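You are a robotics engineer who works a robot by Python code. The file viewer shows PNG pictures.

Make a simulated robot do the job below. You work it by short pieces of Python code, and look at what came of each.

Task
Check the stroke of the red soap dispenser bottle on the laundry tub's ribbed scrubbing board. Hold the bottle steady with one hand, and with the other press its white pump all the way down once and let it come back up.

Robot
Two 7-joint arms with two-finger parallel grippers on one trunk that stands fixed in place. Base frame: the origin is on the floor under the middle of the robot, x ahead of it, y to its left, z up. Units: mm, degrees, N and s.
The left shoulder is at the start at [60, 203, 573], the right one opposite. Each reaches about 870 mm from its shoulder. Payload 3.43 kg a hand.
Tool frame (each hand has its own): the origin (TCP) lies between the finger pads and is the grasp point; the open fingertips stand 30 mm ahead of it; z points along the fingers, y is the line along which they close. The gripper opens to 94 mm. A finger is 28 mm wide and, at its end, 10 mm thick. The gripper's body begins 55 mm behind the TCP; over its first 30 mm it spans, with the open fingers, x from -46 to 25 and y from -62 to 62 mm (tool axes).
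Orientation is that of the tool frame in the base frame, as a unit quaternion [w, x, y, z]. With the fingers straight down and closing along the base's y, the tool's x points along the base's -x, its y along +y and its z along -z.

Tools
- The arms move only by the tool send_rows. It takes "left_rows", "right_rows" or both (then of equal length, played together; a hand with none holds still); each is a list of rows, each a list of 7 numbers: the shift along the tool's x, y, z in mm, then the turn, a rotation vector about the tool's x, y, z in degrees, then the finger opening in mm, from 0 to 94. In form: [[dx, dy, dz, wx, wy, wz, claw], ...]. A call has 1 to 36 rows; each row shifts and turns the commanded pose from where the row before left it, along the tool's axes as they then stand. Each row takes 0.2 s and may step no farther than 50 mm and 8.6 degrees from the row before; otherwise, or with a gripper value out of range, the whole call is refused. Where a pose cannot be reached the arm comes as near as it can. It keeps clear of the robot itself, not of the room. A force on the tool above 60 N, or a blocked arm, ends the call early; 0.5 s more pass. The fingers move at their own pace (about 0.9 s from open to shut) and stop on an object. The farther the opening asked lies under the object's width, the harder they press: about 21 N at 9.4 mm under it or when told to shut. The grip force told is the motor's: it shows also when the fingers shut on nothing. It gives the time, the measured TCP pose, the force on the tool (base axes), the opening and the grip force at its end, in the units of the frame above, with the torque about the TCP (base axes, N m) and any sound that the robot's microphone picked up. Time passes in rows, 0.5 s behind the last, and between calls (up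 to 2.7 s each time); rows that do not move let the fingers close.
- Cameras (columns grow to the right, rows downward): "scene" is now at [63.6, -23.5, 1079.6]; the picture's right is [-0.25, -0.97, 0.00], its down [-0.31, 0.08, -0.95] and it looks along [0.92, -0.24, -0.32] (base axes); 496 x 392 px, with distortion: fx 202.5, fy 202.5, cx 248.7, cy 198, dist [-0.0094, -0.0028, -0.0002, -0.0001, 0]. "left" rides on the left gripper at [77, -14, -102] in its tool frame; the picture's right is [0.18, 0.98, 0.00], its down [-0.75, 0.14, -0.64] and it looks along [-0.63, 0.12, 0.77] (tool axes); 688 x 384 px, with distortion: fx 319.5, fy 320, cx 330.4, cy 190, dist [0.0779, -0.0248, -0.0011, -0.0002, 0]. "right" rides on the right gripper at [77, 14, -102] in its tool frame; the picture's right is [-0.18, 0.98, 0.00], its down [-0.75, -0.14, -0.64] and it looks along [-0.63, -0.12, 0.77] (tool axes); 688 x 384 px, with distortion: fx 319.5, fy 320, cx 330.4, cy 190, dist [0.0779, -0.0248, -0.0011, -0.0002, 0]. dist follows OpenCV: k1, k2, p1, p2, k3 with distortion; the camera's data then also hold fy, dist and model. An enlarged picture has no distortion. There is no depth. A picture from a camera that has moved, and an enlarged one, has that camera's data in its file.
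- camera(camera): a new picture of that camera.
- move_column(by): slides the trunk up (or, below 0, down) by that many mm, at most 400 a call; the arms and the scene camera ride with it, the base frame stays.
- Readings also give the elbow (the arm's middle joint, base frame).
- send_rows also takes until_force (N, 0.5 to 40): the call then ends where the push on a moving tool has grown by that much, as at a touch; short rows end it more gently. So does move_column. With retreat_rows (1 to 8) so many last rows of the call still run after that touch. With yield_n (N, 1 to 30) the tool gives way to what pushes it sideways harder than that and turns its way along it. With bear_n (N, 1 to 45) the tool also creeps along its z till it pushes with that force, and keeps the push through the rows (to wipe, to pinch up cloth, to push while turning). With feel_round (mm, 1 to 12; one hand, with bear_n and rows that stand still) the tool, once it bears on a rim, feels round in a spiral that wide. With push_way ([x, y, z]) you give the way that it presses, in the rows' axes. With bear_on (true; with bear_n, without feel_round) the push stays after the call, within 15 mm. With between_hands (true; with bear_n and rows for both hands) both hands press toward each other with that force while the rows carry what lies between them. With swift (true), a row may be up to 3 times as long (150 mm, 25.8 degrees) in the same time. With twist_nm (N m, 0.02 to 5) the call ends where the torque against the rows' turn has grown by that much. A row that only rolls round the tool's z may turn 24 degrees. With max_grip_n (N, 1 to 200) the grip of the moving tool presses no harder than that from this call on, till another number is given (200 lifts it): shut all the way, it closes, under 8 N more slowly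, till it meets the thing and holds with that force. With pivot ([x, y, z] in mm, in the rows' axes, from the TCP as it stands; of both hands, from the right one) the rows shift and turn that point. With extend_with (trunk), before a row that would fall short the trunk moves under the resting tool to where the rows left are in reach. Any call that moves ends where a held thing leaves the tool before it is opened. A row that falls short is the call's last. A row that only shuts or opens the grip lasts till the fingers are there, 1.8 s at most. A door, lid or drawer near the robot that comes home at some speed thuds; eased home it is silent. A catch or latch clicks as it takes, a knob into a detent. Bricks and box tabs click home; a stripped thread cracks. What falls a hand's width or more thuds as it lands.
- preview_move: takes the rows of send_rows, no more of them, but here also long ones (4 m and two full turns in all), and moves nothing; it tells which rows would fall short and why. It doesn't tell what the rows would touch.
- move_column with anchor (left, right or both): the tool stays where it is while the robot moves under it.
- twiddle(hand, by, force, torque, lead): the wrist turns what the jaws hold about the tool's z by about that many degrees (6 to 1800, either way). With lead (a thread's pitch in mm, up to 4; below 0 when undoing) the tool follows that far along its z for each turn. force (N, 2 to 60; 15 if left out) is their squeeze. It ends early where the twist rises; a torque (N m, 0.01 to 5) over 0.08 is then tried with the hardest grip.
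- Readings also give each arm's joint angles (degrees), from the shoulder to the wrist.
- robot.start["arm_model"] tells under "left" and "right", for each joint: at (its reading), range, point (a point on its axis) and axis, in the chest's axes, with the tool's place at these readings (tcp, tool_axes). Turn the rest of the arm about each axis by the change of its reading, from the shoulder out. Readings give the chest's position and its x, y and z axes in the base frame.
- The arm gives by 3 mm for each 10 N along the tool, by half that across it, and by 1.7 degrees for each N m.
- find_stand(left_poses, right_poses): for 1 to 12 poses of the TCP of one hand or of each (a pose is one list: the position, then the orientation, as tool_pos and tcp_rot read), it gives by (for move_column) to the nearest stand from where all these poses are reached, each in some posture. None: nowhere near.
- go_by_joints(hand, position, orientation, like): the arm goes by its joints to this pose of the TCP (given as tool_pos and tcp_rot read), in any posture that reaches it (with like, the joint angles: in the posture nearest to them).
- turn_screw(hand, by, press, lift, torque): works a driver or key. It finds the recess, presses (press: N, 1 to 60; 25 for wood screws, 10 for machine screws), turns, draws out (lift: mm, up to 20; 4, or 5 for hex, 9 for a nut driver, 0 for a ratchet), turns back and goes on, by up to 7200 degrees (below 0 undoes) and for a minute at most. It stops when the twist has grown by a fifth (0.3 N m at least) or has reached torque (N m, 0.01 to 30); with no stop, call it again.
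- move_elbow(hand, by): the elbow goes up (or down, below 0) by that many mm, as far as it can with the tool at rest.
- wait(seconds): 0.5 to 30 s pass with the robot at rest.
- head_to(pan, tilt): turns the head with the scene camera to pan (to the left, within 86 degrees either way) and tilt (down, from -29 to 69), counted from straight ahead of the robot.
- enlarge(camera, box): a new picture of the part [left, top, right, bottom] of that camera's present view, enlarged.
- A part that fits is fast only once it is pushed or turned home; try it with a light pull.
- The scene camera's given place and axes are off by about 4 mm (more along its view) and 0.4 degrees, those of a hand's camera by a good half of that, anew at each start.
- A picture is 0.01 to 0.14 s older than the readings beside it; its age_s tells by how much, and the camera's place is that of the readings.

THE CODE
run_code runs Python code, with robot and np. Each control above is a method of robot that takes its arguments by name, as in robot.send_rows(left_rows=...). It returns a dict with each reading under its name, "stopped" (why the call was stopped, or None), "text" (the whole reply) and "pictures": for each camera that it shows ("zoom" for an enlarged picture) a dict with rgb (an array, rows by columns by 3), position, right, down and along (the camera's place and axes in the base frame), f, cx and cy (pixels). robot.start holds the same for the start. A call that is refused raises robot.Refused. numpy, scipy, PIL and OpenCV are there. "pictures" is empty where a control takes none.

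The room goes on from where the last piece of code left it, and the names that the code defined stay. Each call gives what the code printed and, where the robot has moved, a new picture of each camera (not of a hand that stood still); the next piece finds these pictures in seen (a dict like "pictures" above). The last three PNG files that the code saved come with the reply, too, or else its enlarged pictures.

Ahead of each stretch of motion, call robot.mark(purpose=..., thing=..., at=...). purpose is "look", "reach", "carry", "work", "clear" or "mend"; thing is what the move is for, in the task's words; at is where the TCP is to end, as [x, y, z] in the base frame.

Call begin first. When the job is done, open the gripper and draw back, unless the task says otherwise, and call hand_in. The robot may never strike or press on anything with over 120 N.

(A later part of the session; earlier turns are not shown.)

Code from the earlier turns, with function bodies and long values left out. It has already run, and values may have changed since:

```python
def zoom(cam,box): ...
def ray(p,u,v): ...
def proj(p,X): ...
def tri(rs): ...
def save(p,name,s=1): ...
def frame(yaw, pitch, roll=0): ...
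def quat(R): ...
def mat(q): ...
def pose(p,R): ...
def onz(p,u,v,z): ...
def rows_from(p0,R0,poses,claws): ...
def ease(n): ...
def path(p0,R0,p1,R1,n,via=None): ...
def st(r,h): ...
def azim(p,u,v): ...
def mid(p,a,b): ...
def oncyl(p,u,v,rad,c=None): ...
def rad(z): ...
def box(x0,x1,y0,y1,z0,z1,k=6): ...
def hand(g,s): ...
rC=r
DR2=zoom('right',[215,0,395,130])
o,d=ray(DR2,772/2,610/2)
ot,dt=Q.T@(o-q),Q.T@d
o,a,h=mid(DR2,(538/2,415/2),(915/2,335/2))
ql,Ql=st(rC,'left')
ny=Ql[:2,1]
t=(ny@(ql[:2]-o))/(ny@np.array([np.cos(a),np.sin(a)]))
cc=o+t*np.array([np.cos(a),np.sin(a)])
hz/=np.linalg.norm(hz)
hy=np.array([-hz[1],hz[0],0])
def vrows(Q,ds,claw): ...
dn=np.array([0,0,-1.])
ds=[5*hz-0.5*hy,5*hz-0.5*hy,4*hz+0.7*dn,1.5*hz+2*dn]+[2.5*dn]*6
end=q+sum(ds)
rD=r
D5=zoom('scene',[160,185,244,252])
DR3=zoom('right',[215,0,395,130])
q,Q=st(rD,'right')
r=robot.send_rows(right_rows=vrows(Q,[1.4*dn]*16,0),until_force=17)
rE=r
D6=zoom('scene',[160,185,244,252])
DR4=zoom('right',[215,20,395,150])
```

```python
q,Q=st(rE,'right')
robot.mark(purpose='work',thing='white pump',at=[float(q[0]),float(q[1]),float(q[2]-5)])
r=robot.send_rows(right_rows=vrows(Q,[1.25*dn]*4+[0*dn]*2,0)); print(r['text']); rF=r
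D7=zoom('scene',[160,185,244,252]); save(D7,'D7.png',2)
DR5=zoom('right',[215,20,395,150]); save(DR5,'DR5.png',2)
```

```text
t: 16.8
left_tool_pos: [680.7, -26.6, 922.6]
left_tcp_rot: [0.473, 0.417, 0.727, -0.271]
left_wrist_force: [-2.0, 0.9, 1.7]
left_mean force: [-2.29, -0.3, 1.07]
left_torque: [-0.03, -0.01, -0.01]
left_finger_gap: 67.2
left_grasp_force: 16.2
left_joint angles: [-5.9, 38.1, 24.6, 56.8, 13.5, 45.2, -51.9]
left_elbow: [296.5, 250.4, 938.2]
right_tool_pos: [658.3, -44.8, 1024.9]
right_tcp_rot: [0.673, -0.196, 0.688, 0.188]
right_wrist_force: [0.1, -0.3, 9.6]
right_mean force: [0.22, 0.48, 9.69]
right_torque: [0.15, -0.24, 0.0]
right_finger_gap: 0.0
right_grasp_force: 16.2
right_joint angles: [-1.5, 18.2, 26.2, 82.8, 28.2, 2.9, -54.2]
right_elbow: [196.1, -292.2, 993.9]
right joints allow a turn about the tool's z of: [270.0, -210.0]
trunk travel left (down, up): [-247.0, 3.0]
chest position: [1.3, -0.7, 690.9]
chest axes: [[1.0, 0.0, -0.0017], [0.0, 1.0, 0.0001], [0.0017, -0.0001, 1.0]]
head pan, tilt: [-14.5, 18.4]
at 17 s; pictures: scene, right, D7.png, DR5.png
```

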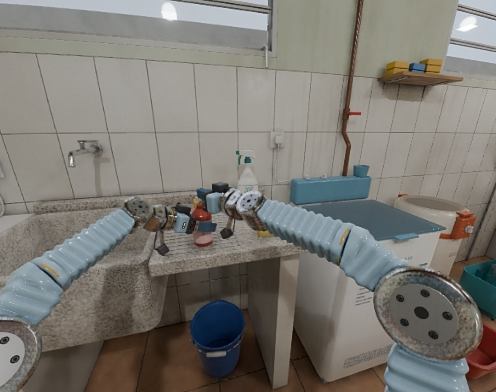

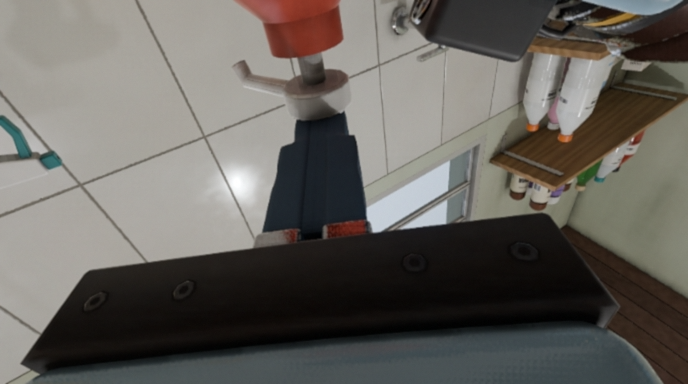

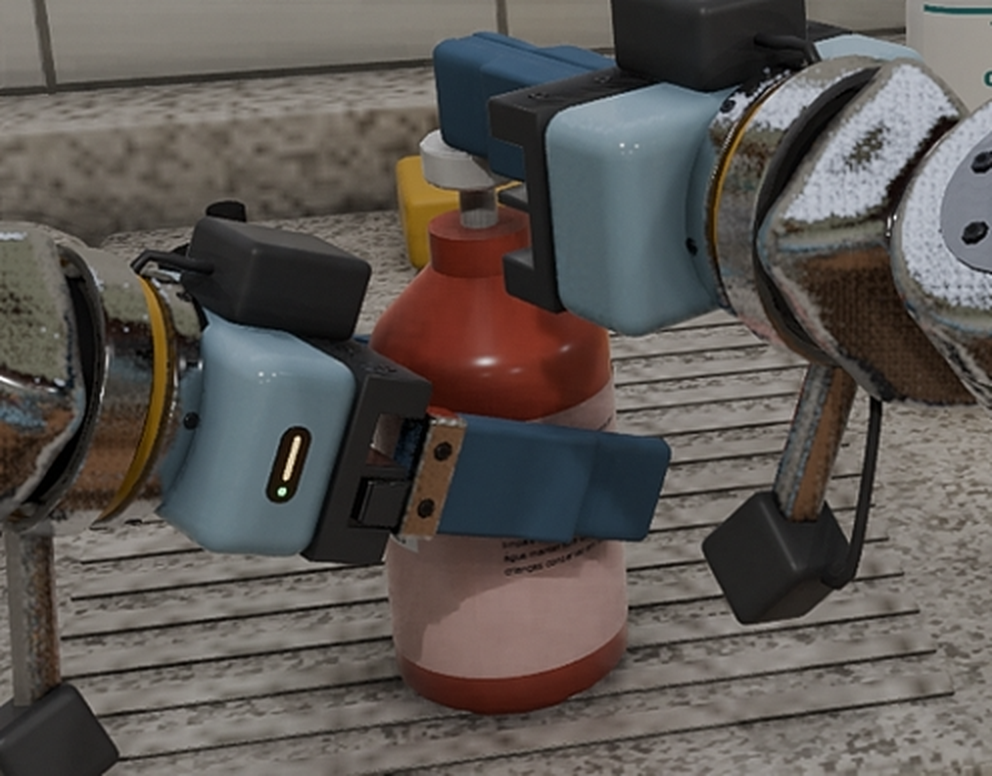

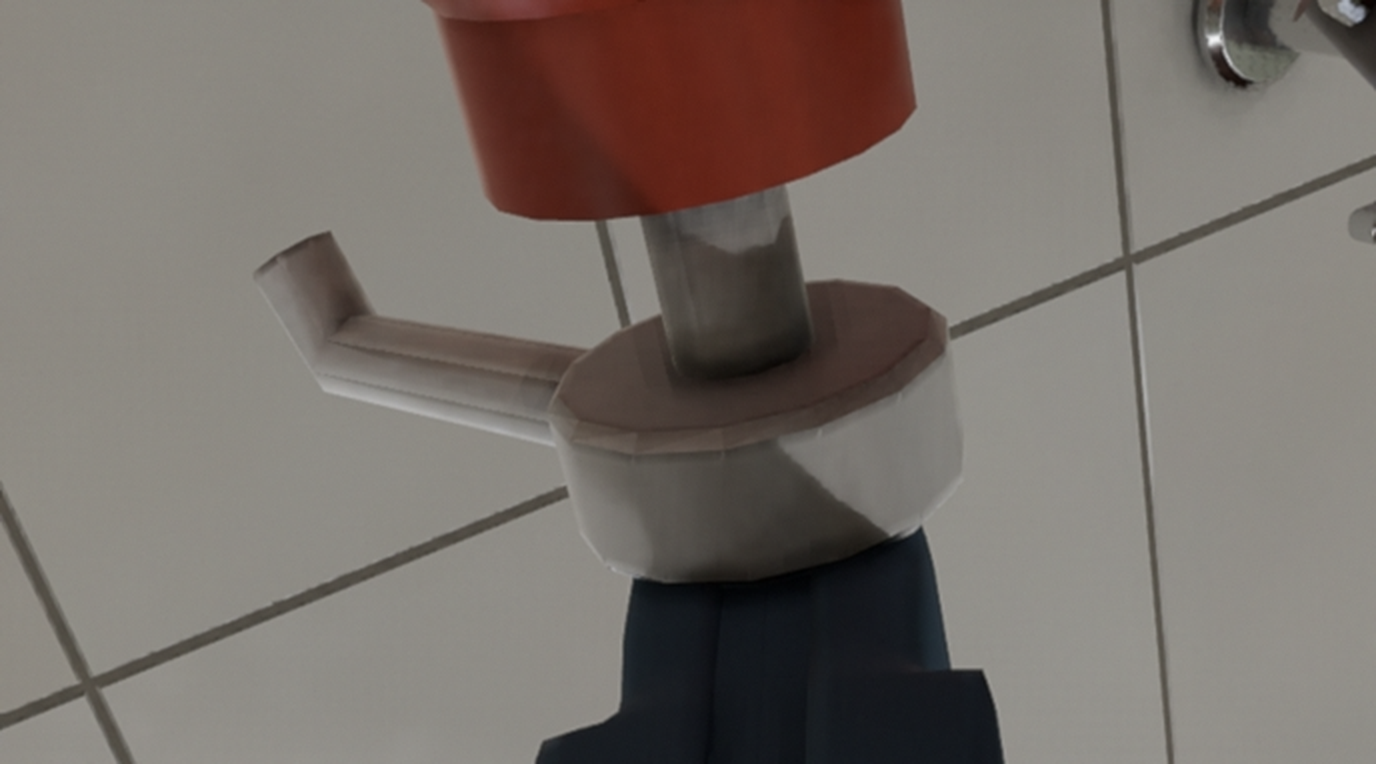

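```python
q,Q=st(rF,'right')
robot.mark(purpose='work',thing='white pump',at=[float(q[0]),float(q[1]),float(q[2]-6)])
r=robot.send_rows(right_rows=vrows(Q,[1.5*dn+0.2*hz]*6+[0*dn]*2,0)); print(r['text']); rG=r
D8=zoom('scene',[160,185,244,252]); save(D8,'D8.png',2)
DR6=zoom('right',[215,20,395,150]); save(DR6,'DR6.png',2)
```

```text
t: 18.5
left_tool_pos: [680.7, -26.6, 922.6]
left_tcp_rot: [0.473, 0.418, 0.727, -0.272]
left_wrist_force: [0.8, -0.5, 0.4]
left_mean force: [-0.6, 0.21, 0.96]
left_torque: [-0.06, -0.04, -0.01]
left_finger_gap: 67.2
left_grasp_force: 16.6
left_joint angles: [-5.9, 38.3, 24.6, 56.5, 13.5, 45.3, -52.0]
left_elbow: [296.2, 248.4, 935.2]
right_tool_pos: [658.6, -43.1, 1025.1]
right_tcp_rot: [0.679, -0.195, 0.682, 0.189]
right_wrist_force: [-1.3, -0.7, 24.4]
right_mean force: [-0.73, -0.98, 23.77]
right_torque: [0.24, -0.46, 0.07]
right_finger_gap: 0.0
right_grasp_force: 16.5
right_joint angles: [2.2, 18.8, 31.1, 83.6, 28.0, 1.1, -55.5]
right_elbow: [201.2, -298.0, 994.1]
right joints allow a turn about the tool's z of: [280.0, -220.0]
trunk travel left (down, up): [-247.0, 3.0]
chest position: [1.1, 0.3, 690.9]
chest axes: [[1.0, 0.0, -0.0006], [0.0, 1.0, 0.0002], [0.0006, -0.0002, 1.0]]
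head pan, tilt: [-14.5, 18.4]
at 19 s; pictures: scene, right, D8.png, DR6.png
```

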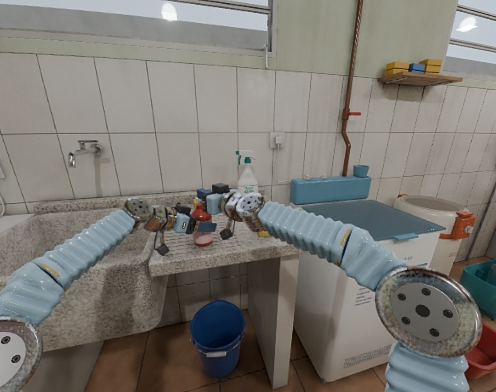

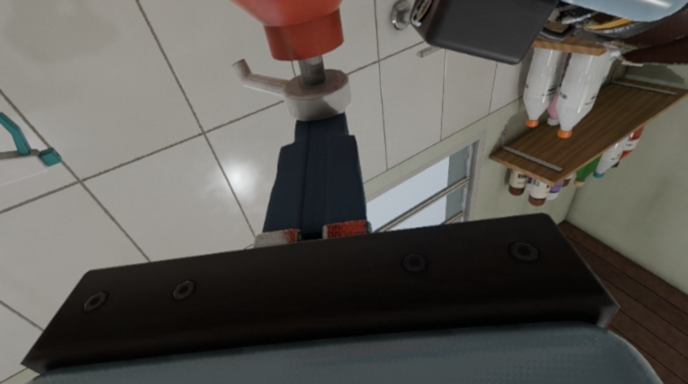

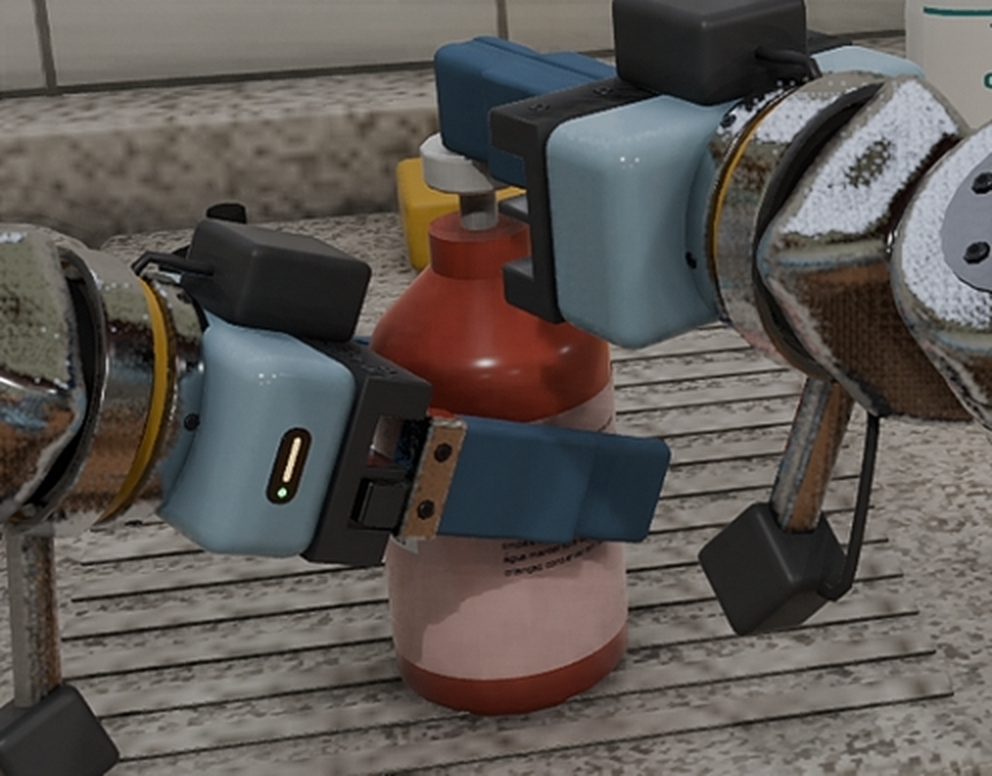

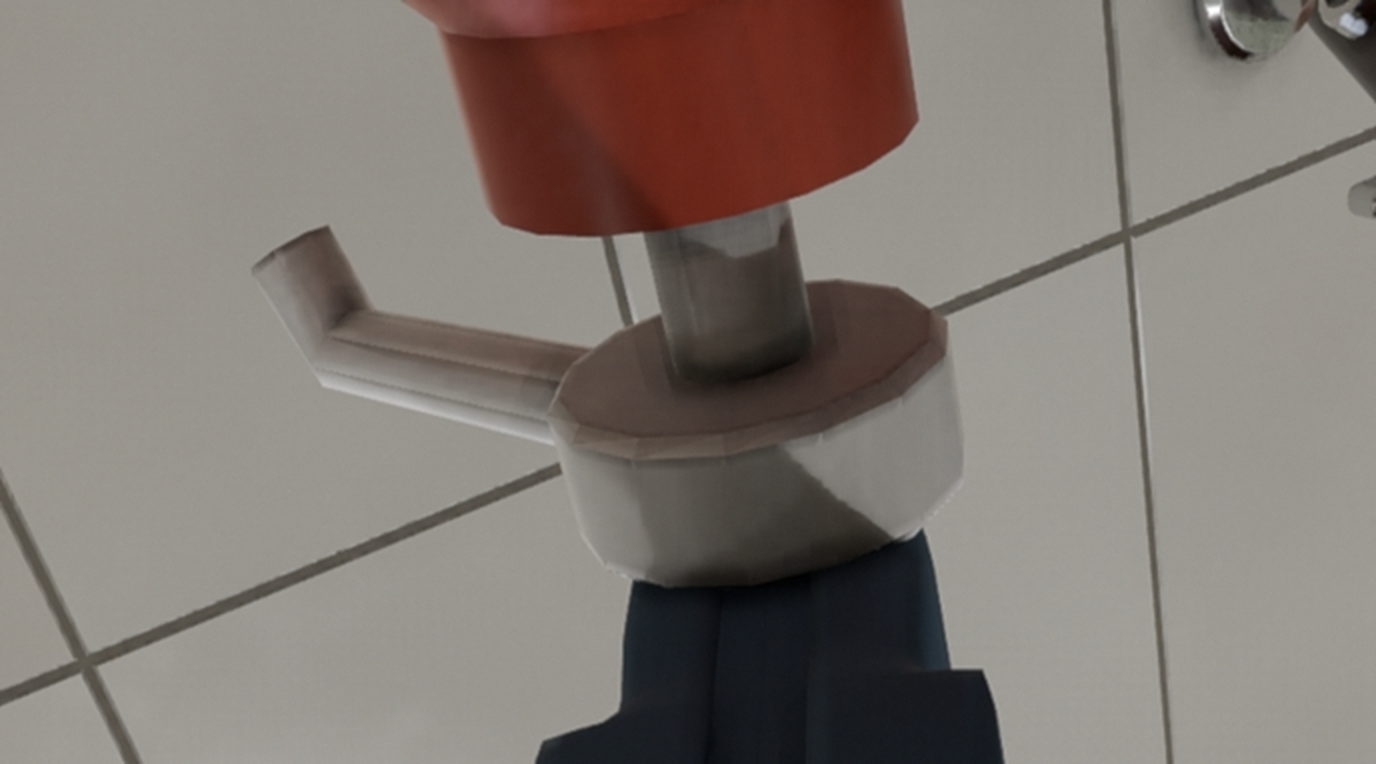

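```python
q,Q=st(rG,'right')
ds=[-3*dn,-5*dn,-5*dn,-5*dn,-5*dn,-5*dn,-5*dn,-5*dn-3*hz,-4*dn-12*hz,-2*dn-22*hz,-26*hz,-24*hz,-16*hz,-7*hz]
end=q+sum(ds)+9*dn
robot.mark(purpose='clear',thing='white pump',at=[float(a) for a in end])
rr=vrows(Q,ds,0)
for row,c in zip(rr[-5:],(20,45,70,94,94)): row[6]=c
print(robot.preview_move(right_rows=rr)['text'])
r=robot.send_rows(right_rows=rr); print(r['text']); rH=r
D9=zoom('scene',[160,185,244,252]); save(D9,'D9.png',2)
```

```text
every row is in reach
t: 22.0
left_tool_pos: [681.1, -26.6, 922.6]
left_tcp_rot: [0.473, 0.418, 0.727, -0.272]
left_wrist_force: [0.5, -0.8, 3.0]
left_torque: [-0.05, -0.04, 0.01]
left_finger_gap: 67.2
left_grasp_force: 16.5
left_joint angles: [-5.9, 38.0, 24.6, 56.8, 13.5, 45.2, -52.0]
left_elbow: [296.5, 250.3, 939.5]
right_tool_pos: [568.7, -101.6, 1058.3]
right_tcp_rot: [0.668, -0.197, 0.692, 0.189]
right_wrist_force: [0.5, 0.0, -0.5]
right_torque: [0.0, 0.02, 0.01]
right_finger_gap: 93.6
right_grasp_force: 0.0
right_joint angles: [7.1, -0.4, 27.3, 95.0, 50.2, 11.8, -69.0]
right_elbow: [93.6, -307.2, 1019.8]
right joints allow a turn about the tool's z of: [240.0, -100.0]
trunk travel left (down, up): [-247.0, 3.0]
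chest position: [2.1, 0.2, 690.3]
chest axes: [[1.0, 0.0, -0.0024], [0.0, 1.0, 0.0003], [0.0024, -0.0003, 1.0]]
head pan, tilt: [-14.5, 18.4]
at 22 s; pictures: scene, right, D9.png
```

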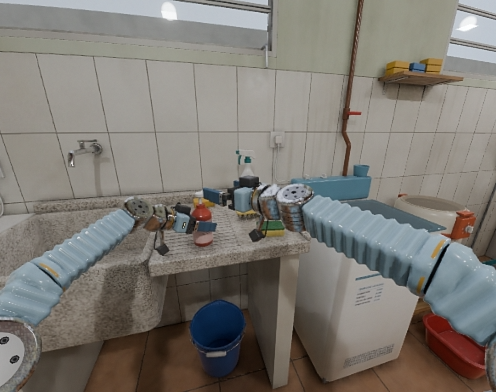

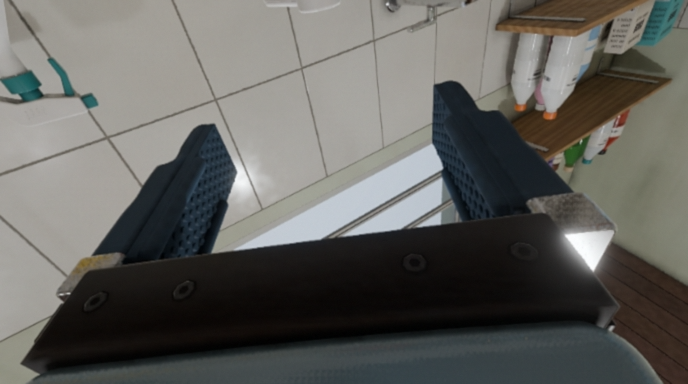

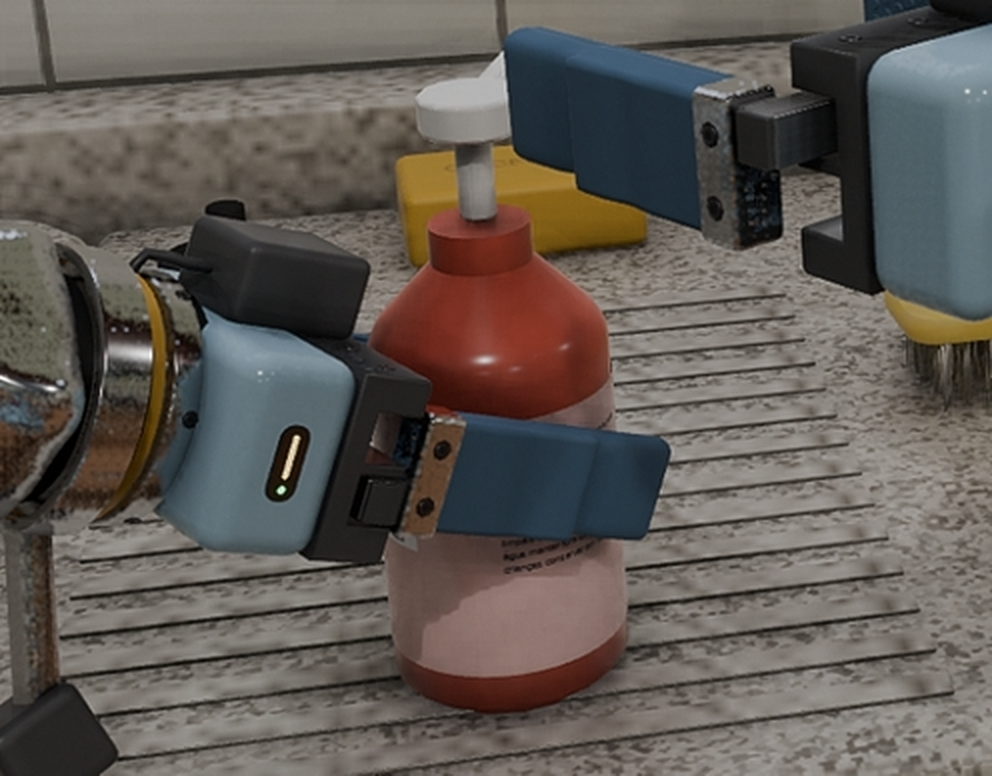

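```python
q,Q=st(rH,'left')
steps=[6,14,22,28,28,24,16,7]
lr=[[0,0,0,0,0,0,94]]+[[0,0,-s,0,0,0,94] for s in steps]
robot.mark(purpose='clear',thing='red soap dispenser bottle',at=[float(a) for a in q-Q[:,2]*sum(steps)])
print(robot.preview_move(left_rows=lr)['text'])
r=robot.send_rows(left_rows=lr); print(r['text'])
D10=zoom('scene',[160,185,244,252]); save(D10,'D10.png',2)
D11=zoom('scene',[130,140,330,290]); save(D11,'D11.png',2)
```

```text
every row is in reach
t: 24.5
left_tool_pos: [613.8, 87.4, 980.6]
left_tcp_rot: [0.473, 0.417, 0.727, -0.272]
left_wrist_force: [0.5, -0.2, 0.3]
left_torque: [0.01, -0.01, -0.02]
left_finger_gap: 94.0
left_grasp_force: 0.0
left_joint angles: [8.4, 21.7, 28.8, 66.3, 21.6, 55.1, -57.1]
left_elbow: [221.2, 312.4, 976.6]
right_tool_pos: [568.8, -101.1, 1058.4]
right_tcp_rot: [0.669, -0.197, 0.691, 0.189]
right_wrist_force: [0.5, 0.2, -0.5]
right_torque: [0.02, 0.0, 0.0]
right_finger_gap: 93.6
right_grasp_force: 0.0
right_joint angles: [7.0, -0.3, 27.3, 95.0, 50.1, 11.8, -68.9]
right_elbow: [93.6, -307.2, 1019.8]
left joints allow a turn about the tool's z of: [150.0, -240.0]
trunk travel left (down, up): [-247.0, 3.0]
chest position: [1.9, 0.4, 690.2]
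chest axes: [[1.0, 0.0, -0.0022], [0.0, 1.0, -0.0001], [0.0022, 0.0001, 1.0]]
head pan, tilt: [-14.5, 18.4]
at 24 s; pictures: scene, left, D10.png, D11.png
```

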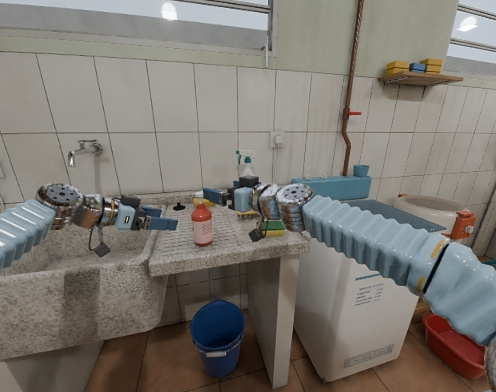

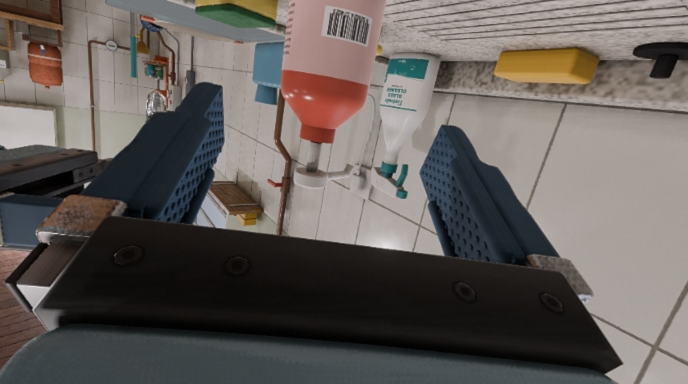

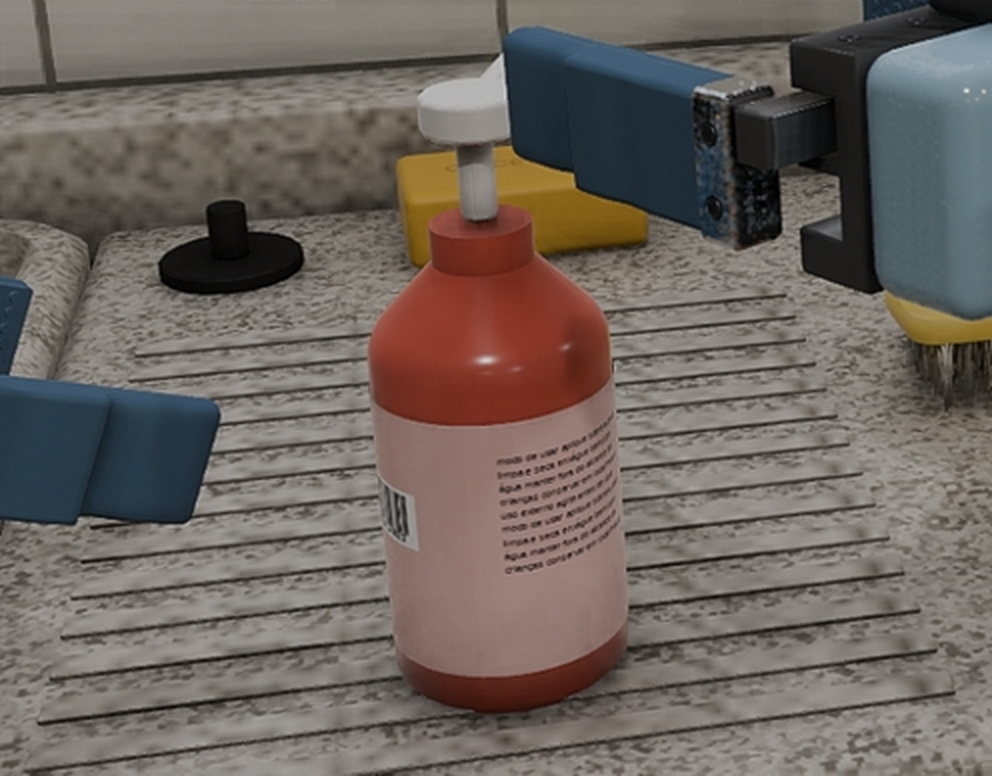

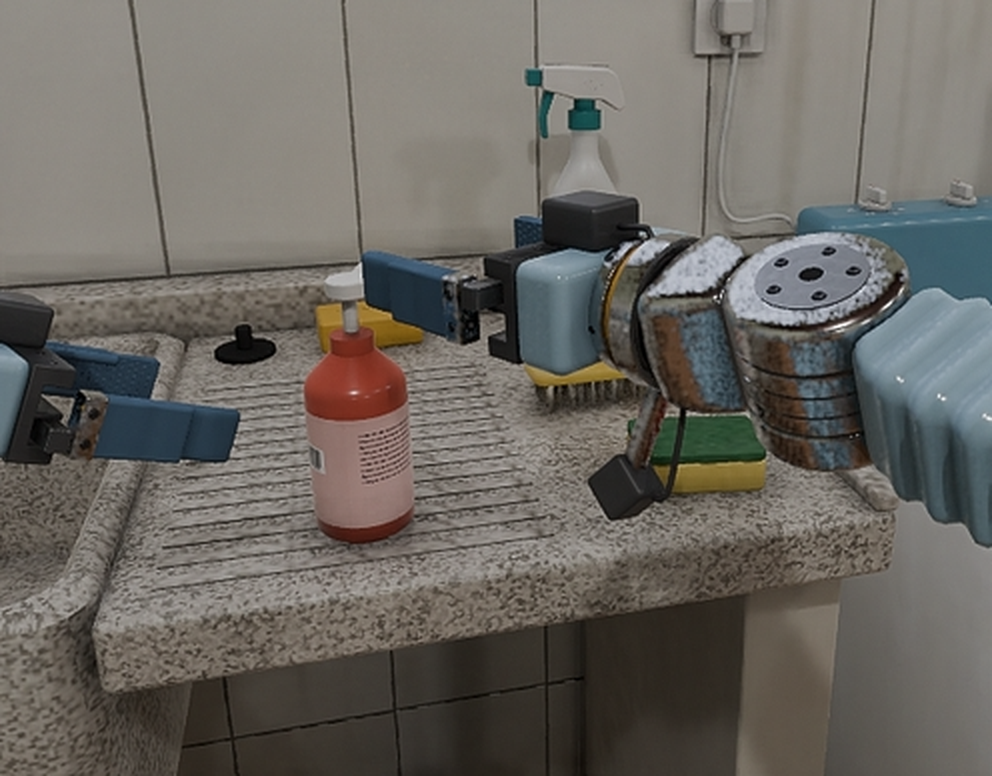

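Request:
hand_in()

```text
Handed in.
```

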